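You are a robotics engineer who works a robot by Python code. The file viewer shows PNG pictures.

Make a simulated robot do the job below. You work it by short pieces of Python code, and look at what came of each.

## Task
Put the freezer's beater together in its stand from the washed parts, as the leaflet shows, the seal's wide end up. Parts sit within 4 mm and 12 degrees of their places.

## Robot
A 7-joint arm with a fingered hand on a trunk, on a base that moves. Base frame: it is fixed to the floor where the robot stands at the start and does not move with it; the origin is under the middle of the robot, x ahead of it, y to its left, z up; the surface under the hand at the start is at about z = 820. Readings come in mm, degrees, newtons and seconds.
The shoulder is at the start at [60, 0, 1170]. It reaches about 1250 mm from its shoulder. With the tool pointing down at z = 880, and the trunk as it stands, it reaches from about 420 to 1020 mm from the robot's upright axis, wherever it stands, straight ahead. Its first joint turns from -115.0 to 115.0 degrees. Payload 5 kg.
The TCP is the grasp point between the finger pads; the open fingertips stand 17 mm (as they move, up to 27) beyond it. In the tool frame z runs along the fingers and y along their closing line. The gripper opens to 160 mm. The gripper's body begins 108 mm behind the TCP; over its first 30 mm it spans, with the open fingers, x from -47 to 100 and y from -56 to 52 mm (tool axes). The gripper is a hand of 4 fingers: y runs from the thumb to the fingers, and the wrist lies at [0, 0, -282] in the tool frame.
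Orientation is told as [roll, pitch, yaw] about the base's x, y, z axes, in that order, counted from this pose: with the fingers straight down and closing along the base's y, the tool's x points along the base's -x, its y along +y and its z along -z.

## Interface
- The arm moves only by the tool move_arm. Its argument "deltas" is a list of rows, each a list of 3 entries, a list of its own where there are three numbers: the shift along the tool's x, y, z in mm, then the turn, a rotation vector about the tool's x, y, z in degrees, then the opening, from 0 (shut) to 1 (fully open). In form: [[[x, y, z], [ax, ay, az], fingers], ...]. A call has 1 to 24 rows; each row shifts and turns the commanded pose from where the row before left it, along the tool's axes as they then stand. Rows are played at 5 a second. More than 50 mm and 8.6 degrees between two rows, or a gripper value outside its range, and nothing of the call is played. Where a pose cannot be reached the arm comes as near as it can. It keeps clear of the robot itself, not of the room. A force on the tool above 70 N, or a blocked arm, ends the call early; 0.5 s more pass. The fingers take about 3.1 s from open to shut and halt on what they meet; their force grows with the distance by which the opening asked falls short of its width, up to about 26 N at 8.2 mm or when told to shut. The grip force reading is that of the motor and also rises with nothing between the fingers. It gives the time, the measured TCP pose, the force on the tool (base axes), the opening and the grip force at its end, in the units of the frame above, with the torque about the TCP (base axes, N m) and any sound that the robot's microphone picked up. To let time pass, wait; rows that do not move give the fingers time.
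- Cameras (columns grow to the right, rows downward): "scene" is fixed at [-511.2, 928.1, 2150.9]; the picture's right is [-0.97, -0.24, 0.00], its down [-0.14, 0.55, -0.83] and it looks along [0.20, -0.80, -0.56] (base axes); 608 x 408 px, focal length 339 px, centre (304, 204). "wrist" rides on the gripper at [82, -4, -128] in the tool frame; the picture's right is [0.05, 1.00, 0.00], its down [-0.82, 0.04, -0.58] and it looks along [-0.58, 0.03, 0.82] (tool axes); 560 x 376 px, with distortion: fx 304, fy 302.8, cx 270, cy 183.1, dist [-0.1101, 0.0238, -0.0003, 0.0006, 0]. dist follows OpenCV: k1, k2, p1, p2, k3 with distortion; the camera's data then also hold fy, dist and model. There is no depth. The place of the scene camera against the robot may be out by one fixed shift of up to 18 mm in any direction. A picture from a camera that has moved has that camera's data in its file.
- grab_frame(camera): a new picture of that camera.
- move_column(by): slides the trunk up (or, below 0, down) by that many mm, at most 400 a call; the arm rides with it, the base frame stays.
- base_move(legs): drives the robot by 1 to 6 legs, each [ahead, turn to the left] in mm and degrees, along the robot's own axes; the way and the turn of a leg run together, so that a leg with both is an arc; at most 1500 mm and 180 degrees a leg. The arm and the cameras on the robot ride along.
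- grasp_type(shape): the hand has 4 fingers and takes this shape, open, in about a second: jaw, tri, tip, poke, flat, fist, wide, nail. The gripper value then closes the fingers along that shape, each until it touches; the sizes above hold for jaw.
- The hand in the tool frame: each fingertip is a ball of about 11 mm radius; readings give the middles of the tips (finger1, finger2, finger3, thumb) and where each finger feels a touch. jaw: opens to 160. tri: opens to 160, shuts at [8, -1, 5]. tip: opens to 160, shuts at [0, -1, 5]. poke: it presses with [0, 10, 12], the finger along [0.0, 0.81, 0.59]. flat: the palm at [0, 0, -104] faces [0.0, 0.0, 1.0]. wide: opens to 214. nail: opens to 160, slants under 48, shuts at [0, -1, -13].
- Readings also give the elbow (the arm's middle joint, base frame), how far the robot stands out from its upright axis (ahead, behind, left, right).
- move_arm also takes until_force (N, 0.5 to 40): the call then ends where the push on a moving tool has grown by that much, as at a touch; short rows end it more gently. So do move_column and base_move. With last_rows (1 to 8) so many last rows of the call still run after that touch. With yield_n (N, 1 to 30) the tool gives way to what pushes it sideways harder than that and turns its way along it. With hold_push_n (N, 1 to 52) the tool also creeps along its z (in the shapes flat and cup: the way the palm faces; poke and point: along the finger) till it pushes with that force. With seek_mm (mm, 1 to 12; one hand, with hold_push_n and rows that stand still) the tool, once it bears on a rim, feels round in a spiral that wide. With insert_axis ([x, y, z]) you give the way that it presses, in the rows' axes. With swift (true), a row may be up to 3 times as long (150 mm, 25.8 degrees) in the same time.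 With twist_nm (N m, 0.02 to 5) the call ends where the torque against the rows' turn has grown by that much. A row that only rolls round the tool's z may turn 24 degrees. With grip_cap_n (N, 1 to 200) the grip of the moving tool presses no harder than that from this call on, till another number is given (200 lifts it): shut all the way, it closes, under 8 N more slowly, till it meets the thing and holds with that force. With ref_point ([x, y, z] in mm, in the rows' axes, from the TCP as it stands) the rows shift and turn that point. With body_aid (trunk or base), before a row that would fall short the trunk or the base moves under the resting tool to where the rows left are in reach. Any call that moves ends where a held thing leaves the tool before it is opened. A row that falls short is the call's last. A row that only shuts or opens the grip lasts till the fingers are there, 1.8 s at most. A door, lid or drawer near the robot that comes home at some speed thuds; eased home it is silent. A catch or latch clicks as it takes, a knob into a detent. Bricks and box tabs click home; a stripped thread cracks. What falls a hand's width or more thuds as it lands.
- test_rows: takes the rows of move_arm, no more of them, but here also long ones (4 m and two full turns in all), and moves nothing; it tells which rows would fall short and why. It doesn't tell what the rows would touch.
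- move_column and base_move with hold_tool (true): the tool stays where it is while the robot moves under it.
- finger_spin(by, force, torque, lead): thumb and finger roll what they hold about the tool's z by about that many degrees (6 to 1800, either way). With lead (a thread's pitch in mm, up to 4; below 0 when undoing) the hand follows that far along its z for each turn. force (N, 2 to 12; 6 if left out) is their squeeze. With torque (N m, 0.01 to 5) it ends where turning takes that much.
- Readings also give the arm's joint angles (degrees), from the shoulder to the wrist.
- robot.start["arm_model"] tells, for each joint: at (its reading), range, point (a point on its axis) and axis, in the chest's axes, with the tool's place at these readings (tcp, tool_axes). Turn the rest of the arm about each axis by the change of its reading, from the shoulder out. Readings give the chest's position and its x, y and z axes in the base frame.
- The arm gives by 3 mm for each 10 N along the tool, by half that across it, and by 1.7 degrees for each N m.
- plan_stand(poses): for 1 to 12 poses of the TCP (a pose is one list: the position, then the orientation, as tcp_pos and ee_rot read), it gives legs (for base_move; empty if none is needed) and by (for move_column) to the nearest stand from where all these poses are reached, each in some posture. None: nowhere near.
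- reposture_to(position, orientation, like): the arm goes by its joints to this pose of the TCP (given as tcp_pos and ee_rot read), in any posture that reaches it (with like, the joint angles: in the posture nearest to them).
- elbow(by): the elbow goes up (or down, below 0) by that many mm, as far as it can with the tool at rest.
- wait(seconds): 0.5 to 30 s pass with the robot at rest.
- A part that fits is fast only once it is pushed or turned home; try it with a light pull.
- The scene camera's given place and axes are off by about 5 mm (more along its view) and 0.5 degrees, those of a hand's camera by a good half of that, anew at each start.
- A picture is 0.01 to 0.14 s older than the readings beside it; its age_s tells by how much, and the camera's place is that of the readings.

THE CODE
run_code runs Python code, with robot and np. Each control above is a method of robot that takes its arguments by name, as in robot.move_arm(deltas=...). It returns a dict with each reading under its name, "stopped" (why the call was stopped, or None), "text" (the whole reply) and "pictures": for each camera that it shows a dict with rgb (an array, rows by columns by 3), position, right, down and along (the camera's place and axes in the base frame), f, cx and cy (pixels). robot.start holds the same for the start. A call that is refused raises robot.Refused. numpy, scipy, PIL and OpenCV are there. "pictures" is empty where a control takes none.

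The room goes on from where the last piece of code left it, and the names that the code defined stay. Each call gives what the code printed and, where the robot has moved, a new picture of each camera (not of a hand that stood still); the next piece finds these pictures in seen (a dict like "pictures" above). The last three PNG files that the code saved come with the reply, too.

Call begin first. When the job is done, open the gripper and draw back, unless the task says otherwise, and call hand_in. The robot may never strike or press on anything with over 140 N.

Request:
begin()

```text
The code runs in /workdir/runs/start0.
t: 0.0
tcp_pos: [594.9, 280.8, 1167.5]
ee_rot: [0.0, 0.0, 0.1]
contact_force: [-0.3, -0.9, 0.1]
ft_torque: [-0.02, 0.0, -0.01]
finger_gap: 160.2
grip_force: 0.0
shape: jaw
fingertips: [[29.8, 90.4, 6.3], [-0.2, 90.2, 7.0], [-30.4, 90.4, 6.8], [-0.1, -92.2, 3.8]]
joint angles: [-9.3, 17.3, 22.2, 103.1, -7.3, 61.0, -55.8]
elbow: [240.7, 46.6, 1635.6]
trunk travel left (down, up): [-525.0, 465.0]
robot x, y, heading: [-0.1, -1.8, 0.1]
stands out: [661.0, 310.0, 383.0, 350.0]
chest position: [1.4, -0.1, 1168.7]
chest axes: [[1.0, 0.0, -0.0001], [0.0, 1.0, -0.0002], [0.0001, 0.0002, 1.0]]
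at 0 s; pictures: scene, wrist
```

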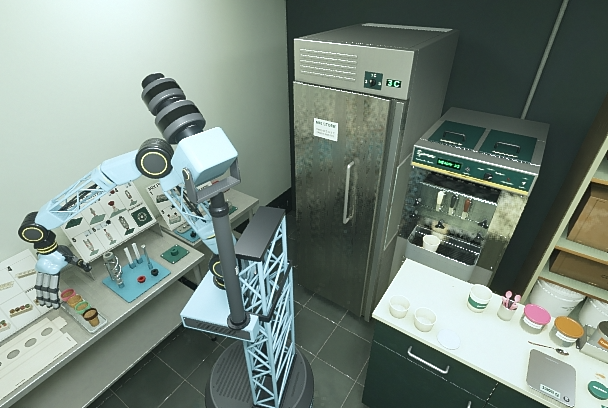

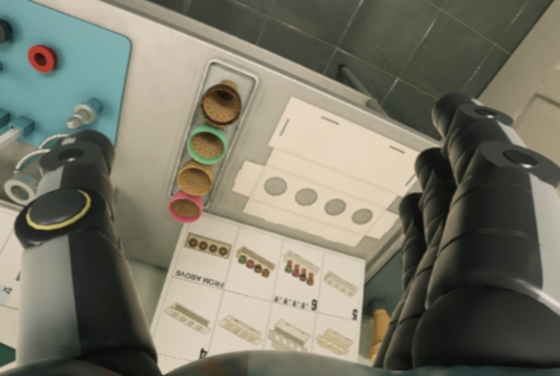

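```python
import numpy as np, cv2
from PIL import Image
s=robot.start
for k,v in s.items():
    if k!='pictures': print(k, v)
for c,p in s['pictures'].items():
    print(c,{k:v for k,v in p.items() if k!='rgb'})
im=s['pictures']['scene']['rgb']
Image.fromarray(im[150:400,0:270]).resize((1350,1250),Image.LANCZOS).save('a.png')
```

```text
stopped None
text t: 0.0
tcp_pos: [594.9, 280.8, 1167.5]
ee_rot: [0.0, 0.0, 0.1]
contact_force: [-0.3, -0.9, 0.1]
ft_torque: [-0.02, 0.0, -0.01]
finger_gap: 160.2
grip_force: 0.0
shape: jaw
fingertips: [[29.8, 90.4, 6.3], [-0.2, 90.2, 7.0], [-30.4, 90.4, 6.8], [-0.1, -92.2, 3.8]]
joint angles: [-9.3, 17.3, 22.2, 103.1, -7.3, 61.0, -55.8]
elbow: [240.7, 46.6, 1635.6]
trunk travel left (down, up): [-525.0, 465.0]
robot x, y, heading: [-0.1, -1.8, 0.1]
stands out: [661.0, 310.0, 383.0, 350.0]
chest position: [1.4, -0.1, 1168.7]
chest axes: [[1.0, 0.0, -0.0001], [0.0, 1.0, -0.0002], [0.0001, 0.0002, 1.0]]
t 0.0
tcp_pos [594.9, 280.8, 1167.5]
ee_rot [0.0, 0.0, 0.1]
contact_force [-0.3, -0.9, 0.1]
ft_torque [-0.02, 0.0, -0.01]
finger_gap 160.2
grip_force 0.0
shape jaw
fingertips [[29.8, 90.4, 6.3], [-0.2, 90.2, 7.0], [-30.4, 90.4, 6.8], [-0.1, -92.2, 3.8]]
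joint angles [-9.3, 17.3, 22.2, 103.1, -7.3, 61.0, -55.8]
elbow [240.7, 46.6, 1635.6]
trunk travel left (down, up) [-525.0, 465.0]
robot x, y, heading [-0.1, -1.8, 0.1]
stands out [661.0, 310.0, 383.0, 350.0]
chest position [1.4, -0.1, 1168.7]
chest axes [[1.0, 0.0, -0.0001], [0.0, 1.0, -0.0002], [0.0001, 0.0002, 1.0]]
arm_model {'at': [-9.35, 17.3, 22.19, 103.12, -7.32, 60.98, -55.82], 'range': [[-112.0, 112.0], [-18.0, 155.0], [-147.0, 147.0], [2.0, 147.0], [-164.0, 164.0], [-115.0, 115.0], [-172.0, 172.0]], 'point': [[59.9, -0.2, -99.9], [59.9, -0.2, 0.1], [103.8, 7.0, 143.1], [241.4, 46.2, 464.8], [368.3, 125.8, 430.8], [595.0, 279.9, 278.9], [595.0, 279.9, 208.9]], 'axis': [[0.0001, 0.0002, -1.0], [-0.1624, 0.9867, 0.0001], [0.2933, 0.0481, 0.9548], [-0.5061, 0.8551, 0.1124], [0.7233, 0.4918, -0.4847], [-0.5619, 0.8272, 0.0009], [-0.0001, 0.001, -1.0]], 'slides': [False, False, False, False, False, False, False], 'tcp': [594.9, 280.2, -2.8], 'tool_axes': [[-1.0, -0.0002, 0.0001], [-0.0002, 1.0, 0.001], [-0.0001, 0.001, -1.0]]}
scene {'position': array([-511.2,  928.1, 2150.9]), 'right': array([-0.9695, -0.2449,  0.    ]), 'down': array([-0.1381,  0.5468, -0.8258]), 'along': array([ 0.2022, -0.8006, -0.564 ]), 'f': 339.4, 'cx': 304.0, 'cy': 204.0, 'age_s': 0.101}
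wrist {'position': array([ 513.6,  276.2, 1294.8]), 'right': array([-5.130e-02,  9.987e-01, -2.000e-04]), 'down': array([0.8162, 0.0421, 0.5762]), 'along': array([ 0.5755,  0.0294, -0.8173]), 'f': 304.0, 'cx': 270.0, 'cy': 183.1, 'fy': 302.8, 'dist': array([-0.1101,  0.0238, -0.0003,  0.0006,  0.    ]), 'model': 'radial', 'age_s': 0.102}
at 0 s; pictures: a.png
```

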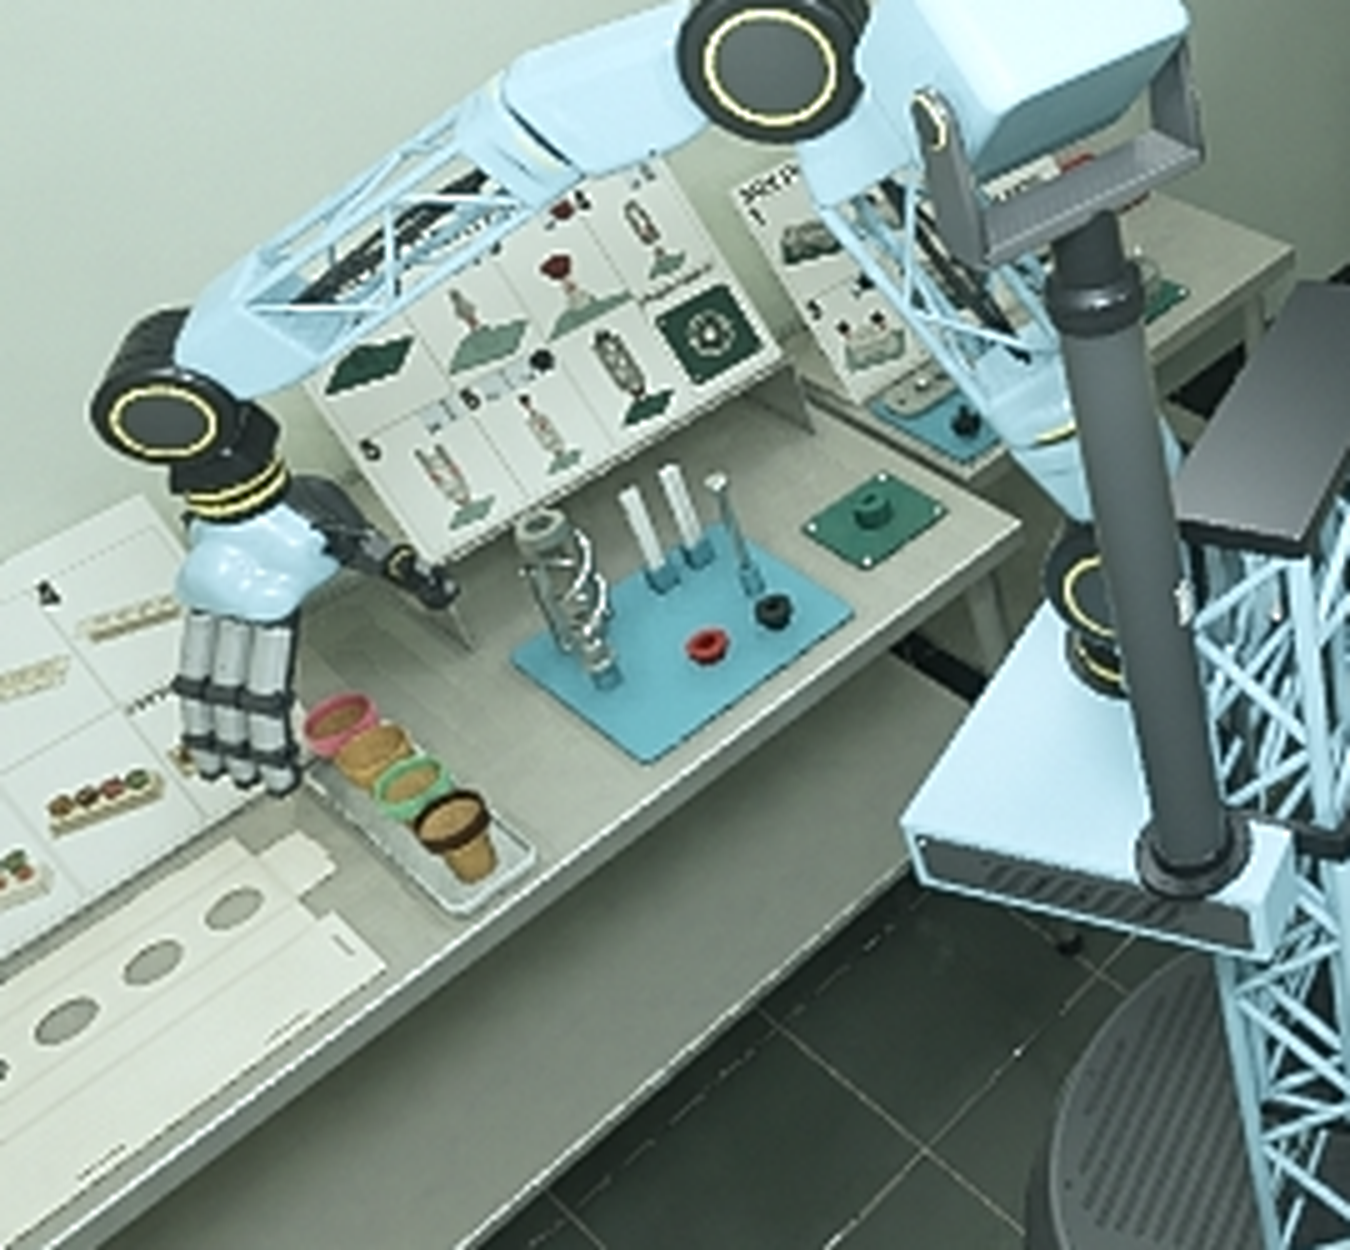

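```python
from scipy.spatial.transform import Rotation as Rot
import time, pickle
R0=np.diag([-1.,1,-1])
def Rof(rpy): return Rot.from_euler('xyz',rpy,degrees=True).as_matrix()@R0
def rpyof(R): return Rot.from_matrix(R@R0.T).as_euler('xyz',degrees=True)
def ray(p,u,v):
    if 'dist' in p:
        K=np.array([[p['f'],0,p['cx']],[0,p['fy'],p['cy']],[0,0,1]])
        x,y=cv2.undistortPointsIter(np.array([[[u,v]]],float),K,np.array(p['dist']),None,None,(3,50,1e-9))[0,0]
    else: x,y=(u-p['cx'])/p['f'],(v-p['cy'])/p['f']
    d=x*np.array(p['right'])+y*np.array(p['down'])+np.array(p['along'])
    return np.array(p['position'],float),d/np.linalg.norm(d)
def onz(p,u,v,z):
    o,d=ray(p,u,v); return o+d*(z-o[2])/d[2]
def proj(p,P):
    P=np.atleast_2d(P)-p['position']
    x=P@p['right']/(P@p['along']); y=P@p['down']/(P@p['along'])
    if 'dist' in p:
        k1,k2,p1,p2,k3=p['dist']; r2=x*x+y*y; g=1+k1*r2+k2*r2*r2+k3*r2**3
        x,y=x*g+2*p1*x*y+p2*(r2+2*x*x), y*g+p1*(r2+2*y*y)+2*p2*x*y
        return np.c_[x*p['f']+p['cx'],y*p['fy']+p['cy']]
    return np.c_[x*p['f']+p['cx'],y*p['f']+p['cy']]
def tri(obs):
    A=np.zeros((3,3));b=np.zeros(3)
    for p,u,v in obs:
        o,d=ray(p,u,v); M=np.eye(3)-np.outer(d,d);A+=M;b+=M@o
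    X=np.linalg.solve(A,b)
    return X,[np.round(proj(p,X)[0]-[u,v],1).tolist() for p,u,v in obs]
sc=s['pictures']['scene']
for n,(u,v) in dict(stand=(875,522),matA=(512,660),matB=(645,763),matC=(853,610),matD=(725,520),red=(707,650),black=(773,615),corner=(1020,522),edge=(480,930),lf1=(470,648),lf2=(812,432),shaft=(607,685),bl1=(663,583),bl2=(700,560),rod=(752,590)).items():
    print(n,onz(sc,u/5,150+v/5,820).round())
w=s['pictures']['wrist']
for n,(u,v) in dict(red=(42,58),matB=(130,40),shaft=(90,110)).items(): print(n,onz(w,u,v,820).round())
```

```text
stand [ 555. -286.  820.]
matA [807.  -7. 820.]
matB [585.  75. 820.]
matC [ 502. -157.  820.]
matD [ 723. -247.  820.]
red [619. -69. 820.]
black [ 581. -130.  820.]
corner [ 395. -326.  820.]
edge [605. 270. 820.]
lf1 [861. -10. 820.]
lf2 [ 718. -410.  820.]
shaft [688.  -2. 820.]
bl1 [ 727. -142.  820.]
bl2 [ 710. -183.  820.]
rod [ 626. -157.  820.]
red [625. -78. 820.]
matB [598.  72. 820.]
shaft [711. -20. 820.]
at 0 s; pictures: none, as the robot has not moved
```

```python
ST={'r':s,'g':1.0}
LOG=[]
def upd(r):
    ST['r']=r; return r
def cur():
    r=ST['r']; return np.array(r['tcp_pos'],float),Rof(r['ee_rot'])
def brief(r=None):
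    r=r or ST['r']
    print('t',r['t'],'pos',r['tcp_pos'],'rot',r['ee_rot'],'F',r['contact_force'],'T',r['ft_torque'],'gap',r['finger_gap'],'gf',r['grip_force'],'stop',r['stopped'])
    ex=[l for l in r['text'].split('\n') if l.split(':')[0] not in ('t','tcp_pos','ee_rot','contact_force','ft_torque','finger_gap','grip_force','shape','fingertips','joint angles','elbow','trunk travel left (down, up)','robot x, y, heading','stands out','chest position','chest axes')]
    if ex: print('   ',ex)
def mkrows(p0,Ra,p1,Rb,g,step=40,astep=7,n=None):
    rv=Rot.from_matrix(Ra.T@Rb).as_rotvec()
    n=n or max(1,int(np.ceil(max(np.linalg.norm(p1-p0)/step,np.degrees(np.linalg.norm(rv))/astep))))
    rows=[];R=Ra.copy();dR=Rot.from_rotvec(rv/n).as_matrix()
    for i in range(n):
        rows.append([(R.T@(p1-p0)/n).tolist(),np.degrees(rv/n).tolist(),float(g)]);R=R@dR
    return rows
def goto(p=None,R=None,g=None,step=40,astep=7,quiet=False,**kw):
    p0,Ra=cur()
    p=p0 if p is None else np.array(p,float)
    if R is None: R=Ra
    R=np.array(R,float)
    if R.shape==(3,): R=Rof(R)
    if g is not None: ST['g']=g
    rows=mkrows(p0,Ra,p,R,ST['g'],step,astep)
    for i in range(0,len(rows),24):
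        r=upd(robot.move_arm(deltas=rows[i:i+24],**kw))
        if r['stopped']: break
    if not quiet: brief()
    return r
PIC={}
def snap(name,cam='wrist'):
    r=robot.grab_frame(camera=cam)
    p=r['pictures'][cam]; p=dict(p); p['tcp']=cur(); PIC[name]=p; return p
def show(p,fn='a.png',box=None,k=2,flip=False):
    im=p['rgb']
    if box: im=im[box[1]:box[3],box[0]:box[2]]
    im=Image.fromarray(im); im=im.resize((int(im.width*k),int(im.height*k)),Image.BICUBIC)
    if flip: im=im.rotate(180)
    im.save(fn)
goto([640,-140,1230],[0,-15,-20])
p=snap('l1'); show(p,k=3,flip=True)
print(ST['r']['text'])
```

```text
t 2.9 pos [638.9, -141.5, 1229.0] rot [0.1, -14.8, -20.0] F [0.0, -0.1, -0.2] T [-0.01, -0.02, 0.02] gap 160.2 gf 0.1 stop None
    ["joints allow a turn about the tool's z of: [250.0, -90.0]"]
t: 2.9
tcp_pos: [638.9, -141.5, 1229.0]
ee_rot: [0.1, -14.8, -20.0]
contact_force: [0.0, -0.1, -0.2]
ft_torque: [-0.01, -0.02, 0.02]
finger_gap: 160.2
grip_force: 0.1
shape: jaw
fingertips: [[30.3, 90.6, 5.7], [-0.2, 90.3, 6.3], [-29.8, 89.5, 6.2], [-0.1, -92.2, 3.8]]
joint angles: [16.7, 5.4, 4.0, 110.3, -2.7, 49.6, -81.4]
elbow: [149.8, -20.1, 1665.6]
joints allow a turn about the tool's z of: [250.0, -90.0]
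trunk travel left (down, up): [-525.0, 465.0]
robot x, y, heading: [-0.1, -1.8, 0.1]
stands out: [714.0, 310.0, 350.0, 350.0]
chest position: [1.5, -0.2, 1168.7]
chest axes: [[1.0, 0.0001, -0.0002], [-0.0001, 1.0, -0.0001], [0.0002, 0.0001, 1.0]]
at 3 s; pictures: scene, wrist, a.png
```

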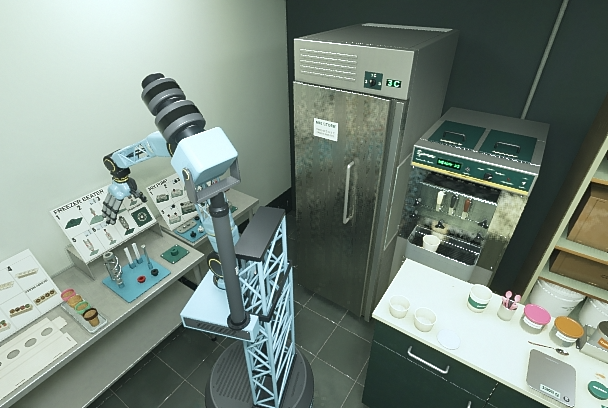

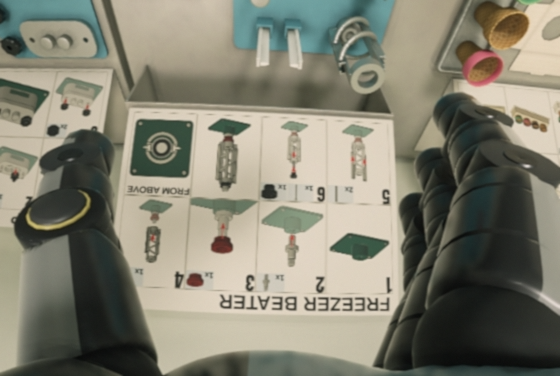

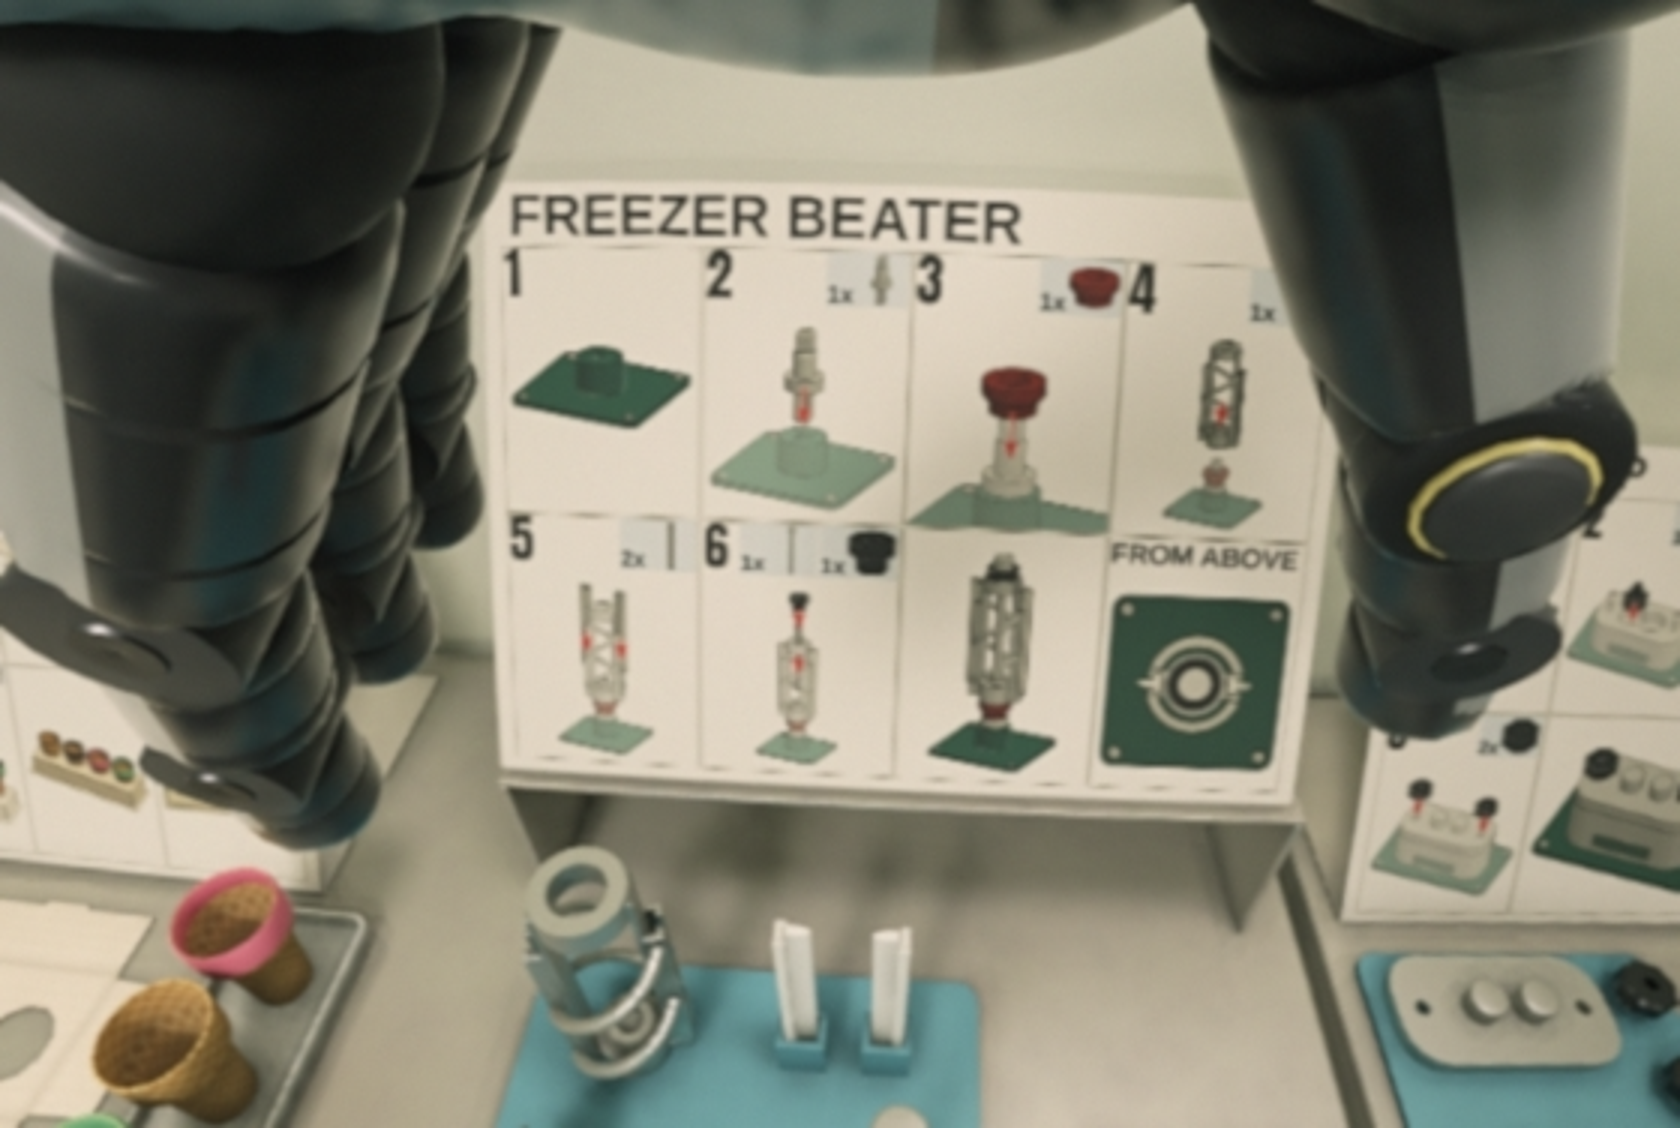

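```python
goto([560,-110,1130],[0,5,-20])
p=snap('m1'); show(p,k=3,flip=True)
```

```text
t 4.1 pos [558.3, -108.2, 1129.0] rot [0.1, 4.9, -20.4] F [-0.3, -1.0, -0.1] T [-0.01, -0.01, 0.01] gap 160.2 gf 0.0 stop None
    ["joints allow a turn about the tool's z of: [260.0, -90.0]"]
at 4 s; pictures: scene, wrist, a.png
```

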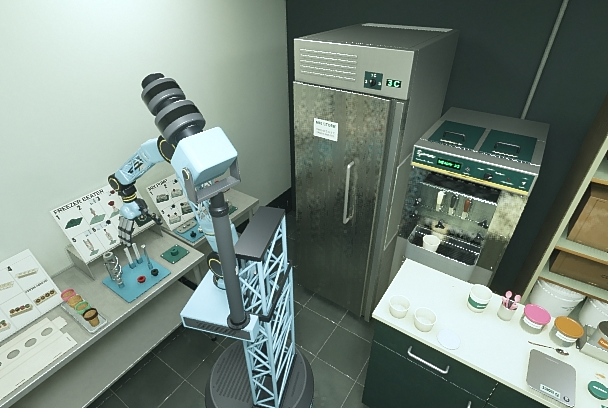

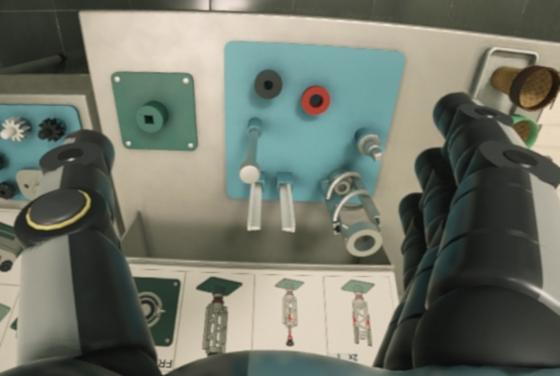

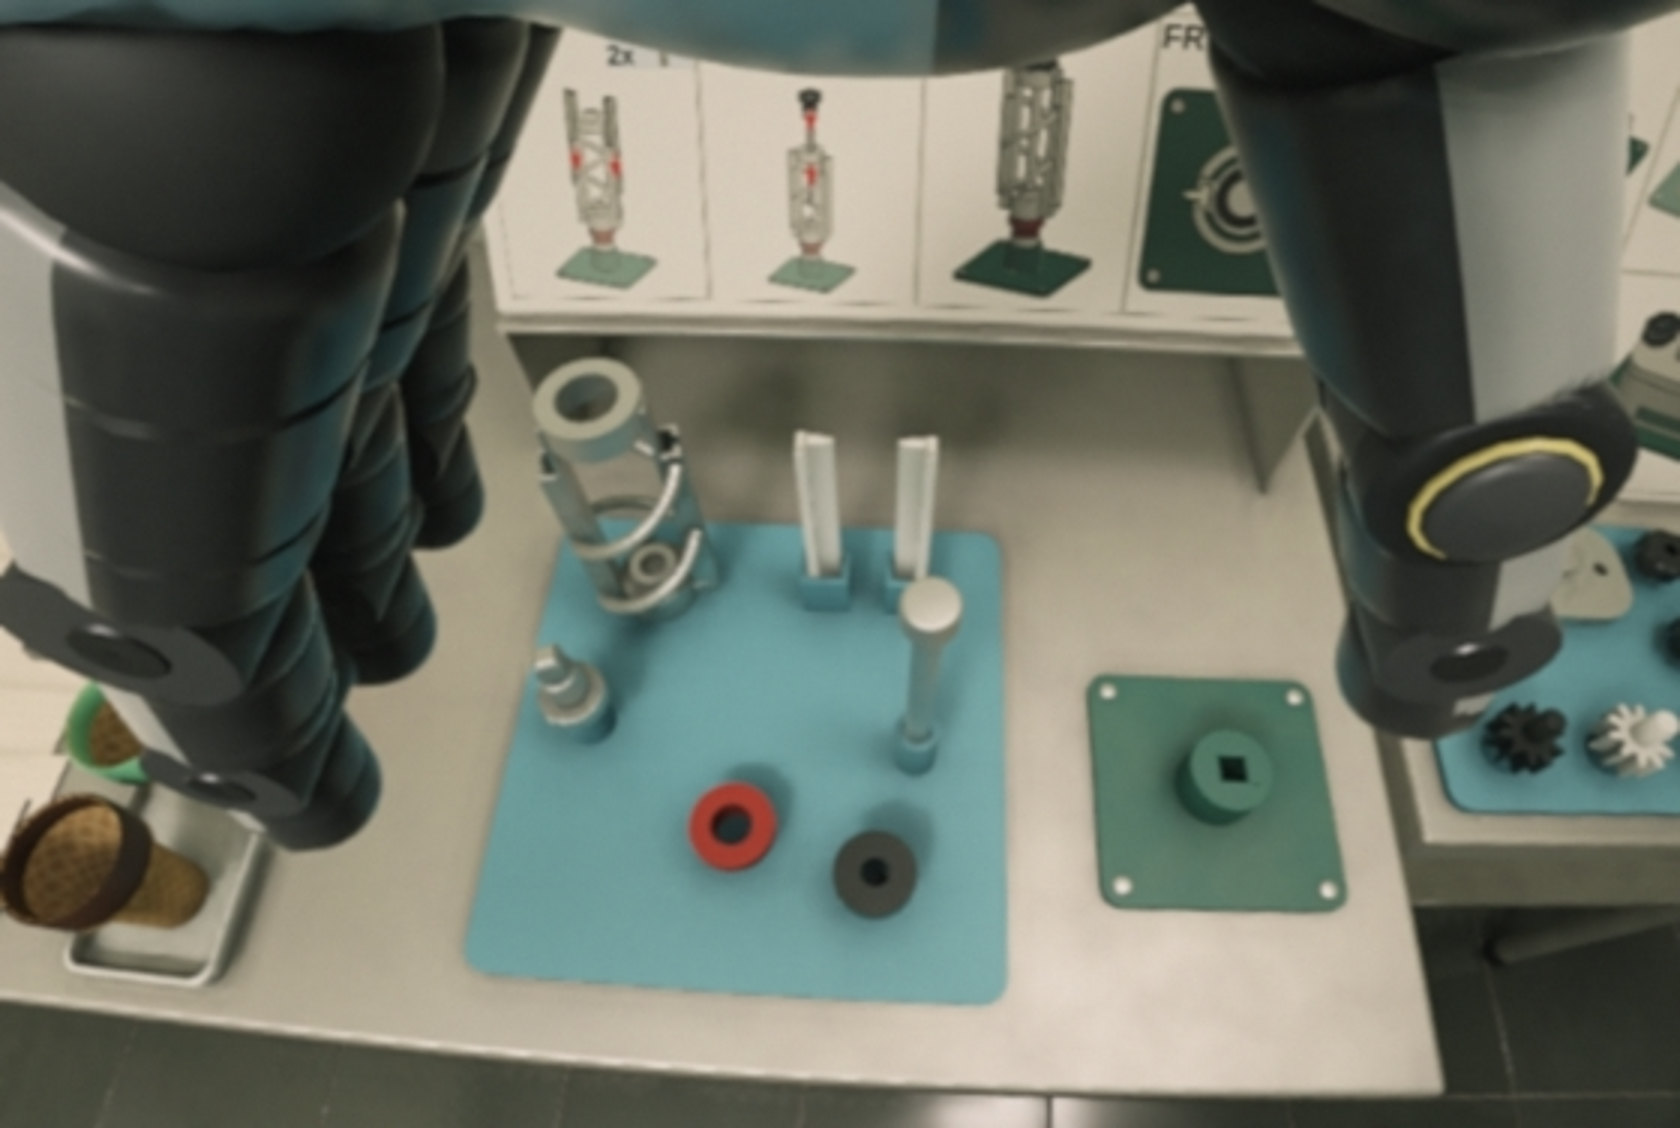

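```python
def F(n,x,y,k=3): return (PIC[n],560-x/k-0.5,376-y/k-0.5)
for nm,a,b in [('frame top',(578,893),(587,402)),('blade1',(793,928),(815,438)),('blade2',(892,933),(917,442)),('lf bl',(500,778),(499,320)),('red arrow5',(586,641),(576,160)),('knob6',(799,600),(810,98)),('above screw tl',(1127,609),(1177,105)),('screw bl',(1113,752),(1153,275)),('leg',(1240,928),(1264,492)),('mat corner',(975,985),(1000,537))]:
    print(nm,*tri([F('l1',*a),F('m1',*b)]))
print(PIC['l1']['position'],PIC['l1']['along'],PIC['m1']['position'])
for nm,a in [('s1',(1107,691)),('s2',(1295,697)),('s3',(1329,889)),('s4',(1123,885)),('red',(733,826)),('black',(874,873)),('shaft',(580,715)),('rod',(915,757))]:
    print(nm,onz(*F('m1',*a),825).round(1))
```

```text
frame top [765.72907269 -51.54138173 978.30098433] [[0.3, -0.0], [-0.3, -0.0]]
blade1 [ 737.30770736 -139.97766034  954.17060865] [[-0.2, -0.0], [0.3, -0.0]]
blade2 [ 723.38272805 -181.92793709  952.17033401] [[-0.2, -0.0], [0.2, 0.0]]
lf bl [870.18080299 -10.46370045 942.80686556] [[-0.1, -0.0], [0.1, -0.0]]
red arrow5 [ 898.36386572  -69.51756214 1002.73171863] [[-0.0, -0.0], [0.0, -0.0]]
knob6 [ 869.35369938 -178.32201002 1028.94180501] [[-0.2, -0.1], [0.3, -0.0]]
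above screw tl [ 812.39508139 -332.09020562 1032.69418009] [[-0.5, -0.1], [0.6, 0.0]]
screw bl [ 778.88361758 -320.68293118  964.6205175 ] [[-0.7, -0.2], [0.8, 0.1]]
leg [ 734.23701606 -424.54801978  800.95522845] [[-0.6, -0.2], [0.6, 0.1]]
mat corner [ 748.00169885 -246.98782291  809.83405223] [[-0.9, -0.2], [1.0, 0.2]]
[ 531.9 -108.5 1332. ] [ 0.7312 -0.2293 -0.6425] [ 490.5  -89.  1263. ]
s1 [ 632.2 -261.6  825. ]
s2 [ 597.6 -356.3  825. ]
s3 [ 503.7 -321.9  825. ]
s4 [ 538.2 -227.6  825. ]
red [621.7 -59.  825. ]
black [ 580.  -117.4  825. ]
shaft [701.5   3.9 825. ]
rod [ 628.8 -154.3  825. ]
at 4 s; pictures: none, as the robot has not moved
```

```python
YAW=-20.
U=np.array([np.cos(np.radians(YAW)),np.sin(np.radians(YAW)),0]);V=np.array([-U[1],U[0],0]);Z=np.array([0,0,1.])
def T(u,v,z): return u*U+v*V+z*Z
def toT(P): P=np.array(P); return np.array([P@U,P@V,P[2]])
# camera in tool frame
p=PIC['m1'];t,R=p['tcp']
CP=R.T@(p['position']-t); CA=R.T@p['along']; CR=R.T@p['right']; CD=R.T@p['down']
print(CP,CA,CR,CD)
def campose(target,dist,rpy):
    R=Rof(rpy) if np.shape(rpy)==(3,) else rpy
    return np.array(target)-dist*(R@CA)-R@CP
for P in [[870.2,-10.5,942.8],[898.4,-69.5,1002.7],[869.4,-178.3,1028.9],[812.4,-332.1,1032.7],[778.9,-320.7,964.6]]: print(toT(P).round())
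rp=[0,-22,YAW]
pp=campose(T(890,180,1045),240,rp);print(pp,toT(pp))
goto([600,-110,1160],[0,-10,YAW])
goto(pp,rp)
p=snap('l2'); show(p,box=(90,0,450,376),k=3.5,flip=True)
```

```text
[  81.4294624    -5.41481423 -127.52020405] [-0.57588525  0.0295985   0.81704843] [0.05313224 0.99858997 0.00127957] [-0.81576914  0.04409419 -0.57661203]
[821. 288. 943.]
[ 868.  242. 1003.]
[ 878.  130. 1029.]
[ 877.  -34. 1033.]
[842. -35. 965.]
[ 823.70107413 -110.04788494 1087.30702791] [ 811.66441447  178.31117402 1087.30702791]
t 5.1 pos [604.2, -111.4, 1160.7] rot [-0.2, -10.0, -19.7] F [-0.7, 0.2, -0.3] T [-0.04, 0.0, 0.01] gap 160.2 gf 0.0 stop None
    ["joints allow a turn about the tool's z of: [250.0, -90.0]"]
t 6.7 pos [821.0, -109.4, 1089.1] rot [0.1, -21.6, -20.1] F [-0.5, 0.0, -0.4] T [0.01, 0.0, -0.01] gap 160.2 gf 0.1 stop None
    ["joints allow a turn about the tool's z of: [300.0, -140.0]"]
at 7 s; pictures: scene, wrist, a.png
```

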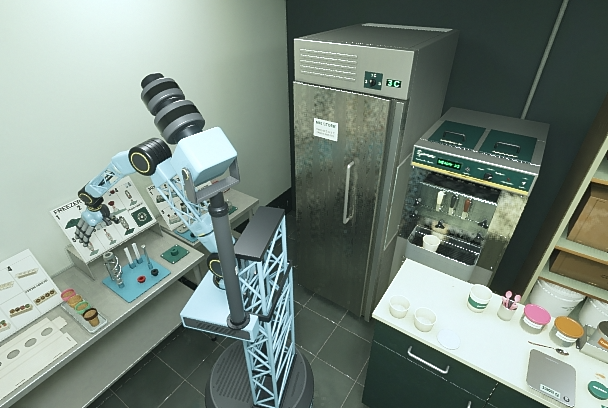

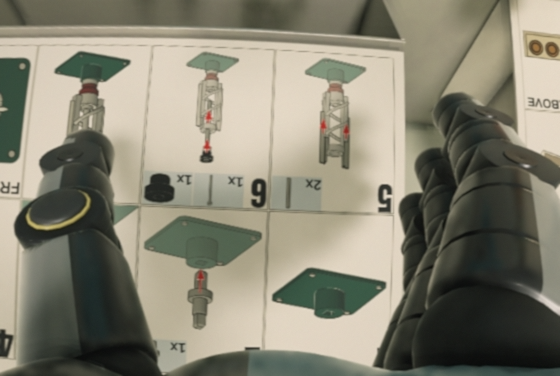

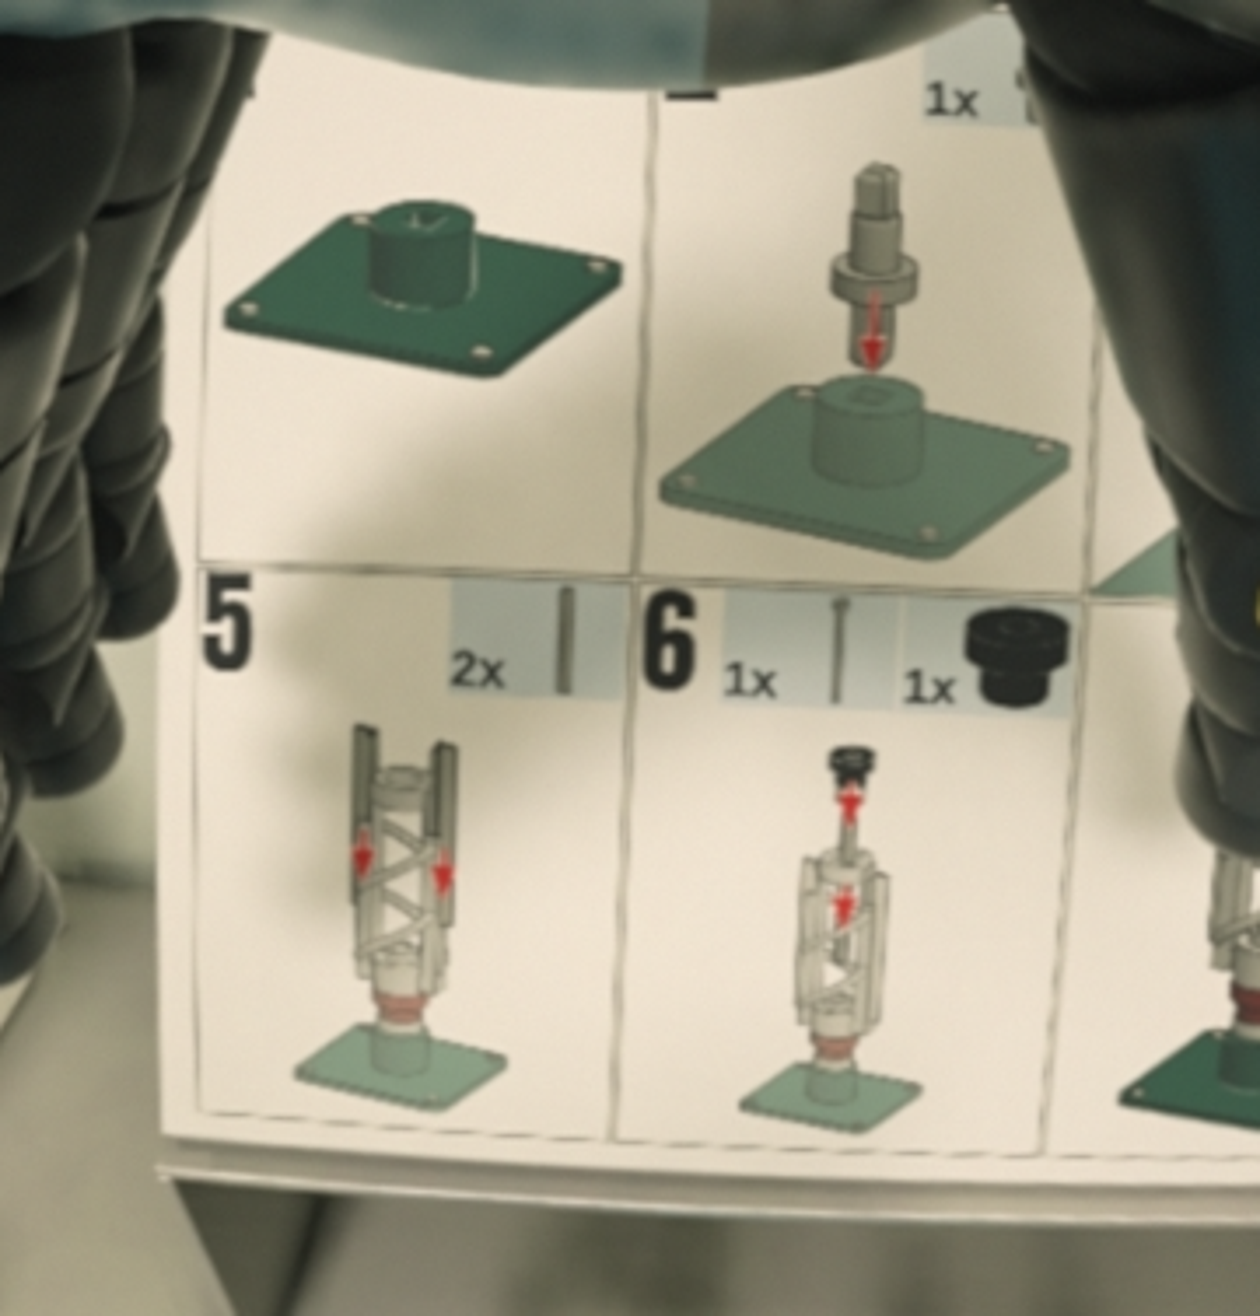

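```python
pp=campose(T(893,5,1052),235,rp)
goto(pp,rp)
p=snap('l3'); show(p,box=(90,0,450,376),k=3.5,flip=True)
show(PIC['l2'],'b.png',box=(130,30,400,220),k=6,flip=True)
```

```text
t 8.1 pos [772.5, -277.5, 1090.9] rot [0.3, -22.3, -19.8] F [-0.4, 0.3, -0.4] T [-0.05, 0.0, 0.0] gap 160.2 gf 0.0 stop None
    ["joints allow a turn about the tool's z of: [310.0, -130.0]"]
at 8 s; pictures: scene, wrist, a.png, b.png
```

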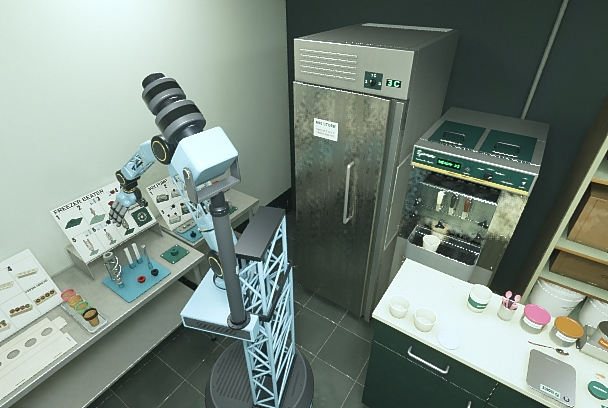

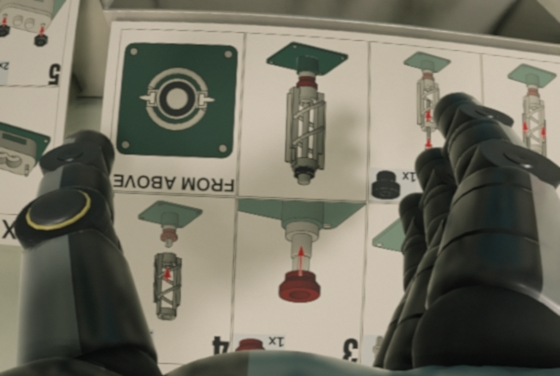

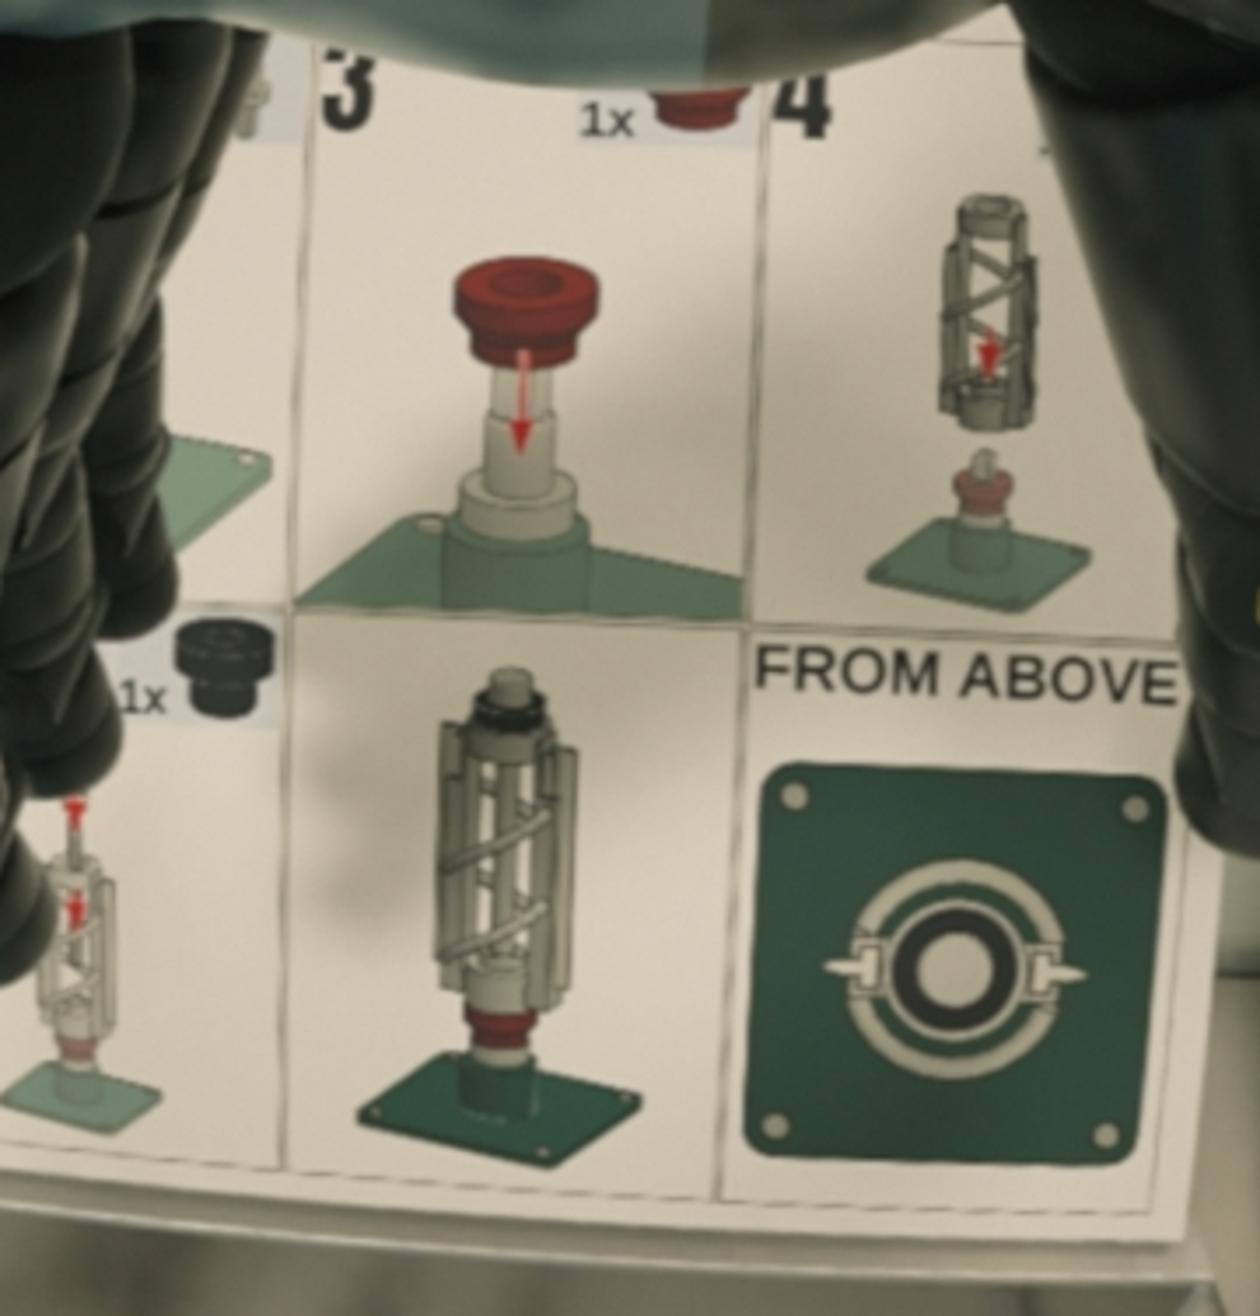

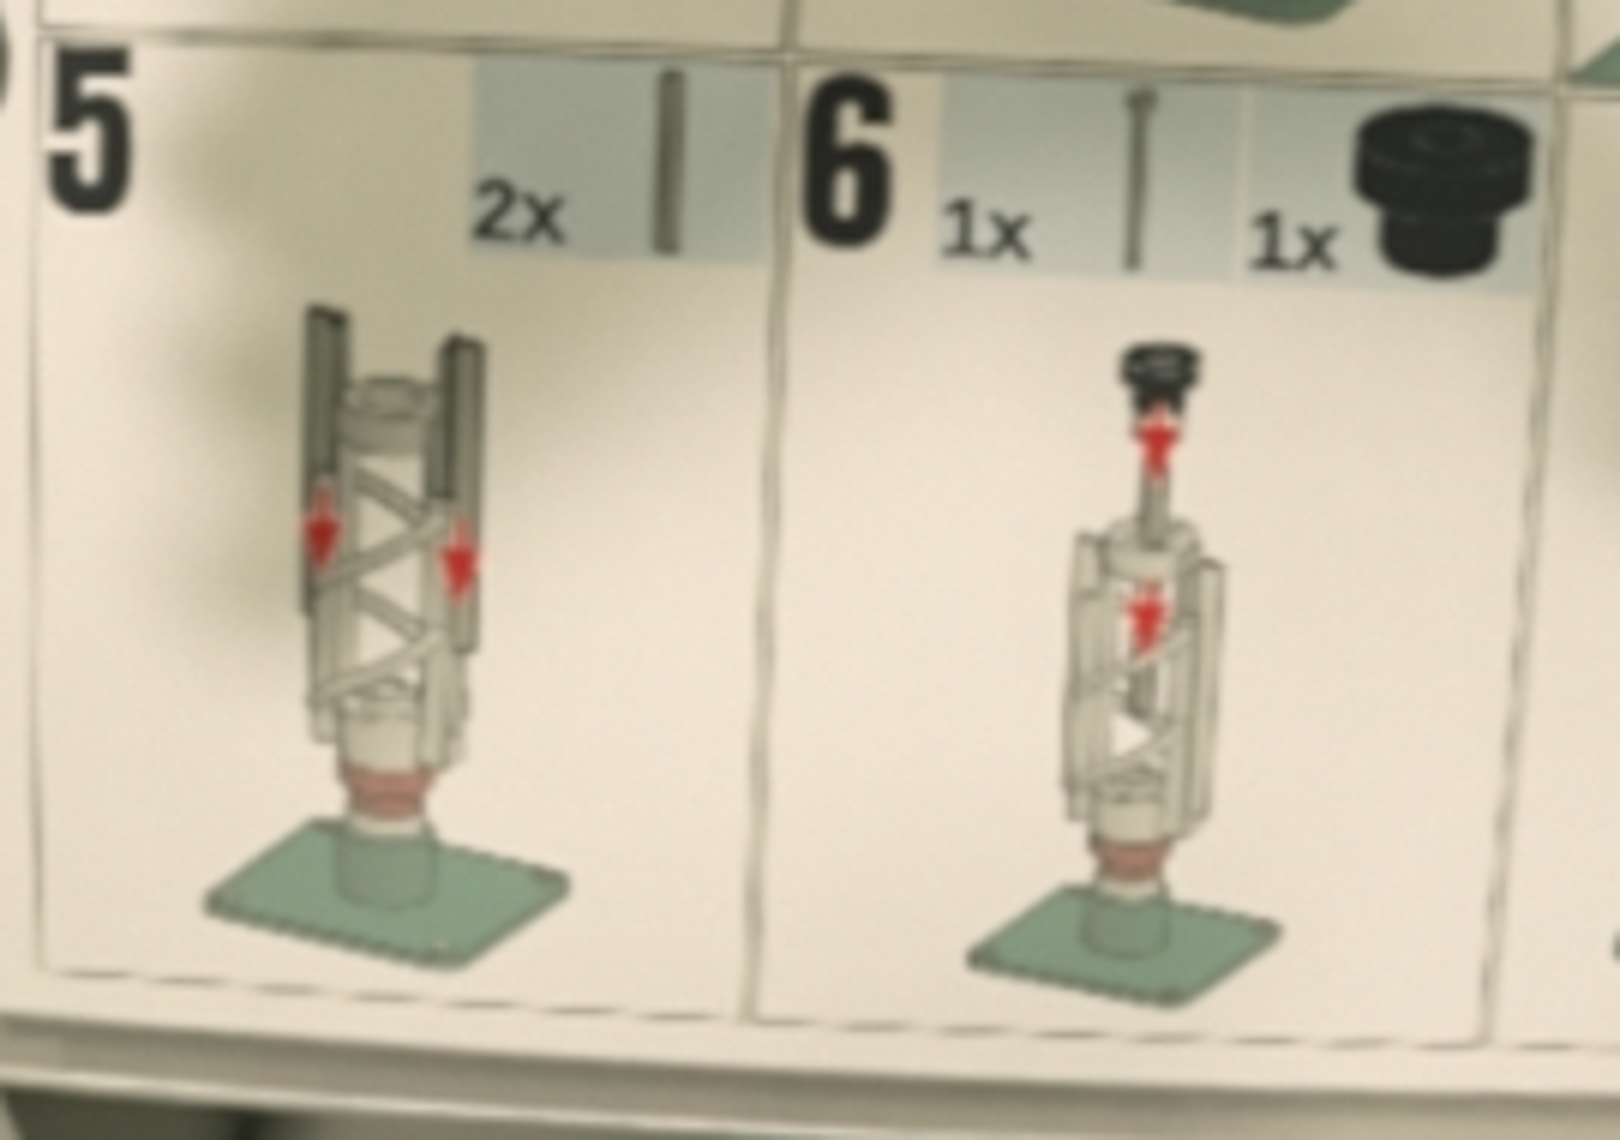

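```python
print(pp); upd(robot.wait(seconds=0.6)); brief()
def avg(name,n=4):
    ims=[]
    for i in range(n):
        p=snap(name); ims.append(p['rgb'].astype(float))
    p['rgb']=np.mean(ims,0).round().astype(np.uint8); p['sd']=np.std(ims,0).mean(); return p
p=avg('l3'); print(p['sd'])
def sharp(im,k,s=1.0,a=1.2):
    f=im.astype(np.float32); f=f+a*(f-cv2.GaussianBlur(f,(0,0),s))
    return cv2.resize(np.clip(f,0,255).astype(np.uint8),None,fx=k,fy=k,interpolation=cv2.INTER_CUBIC)
def shows(p,fn,box,k,flip=True):
    im=sharp(p['rgb'][box[1]:box[3],box[0]:box[2]],k)
    Image.fromarray(im[::-1,::-1] if flip else im).save(fn)
shows(p,'a.png',(110,30,360,200),6)
shows(p,'b.png',(120,190,360,340),6)
shows(PIC['l2'],'c.png',(140,210,400,340),6)
```

```text
[ 770.66406152 -276.81761089 1091.59790939]
t 8.7 pos [770.2, -278.8, 1091.0] rot [0.2, -22.3, -19.9] F [-0.1, 0.2, 0.6] T [-0.01, 0.03, 0.03] gap 160.2 gf 0.1 stop None
    ['mean force: [-0.46, 0.18, 0.13]']
3.31903888663364
at 9 s; pictures: scene, wrist, a.png, b.png, c.png
```

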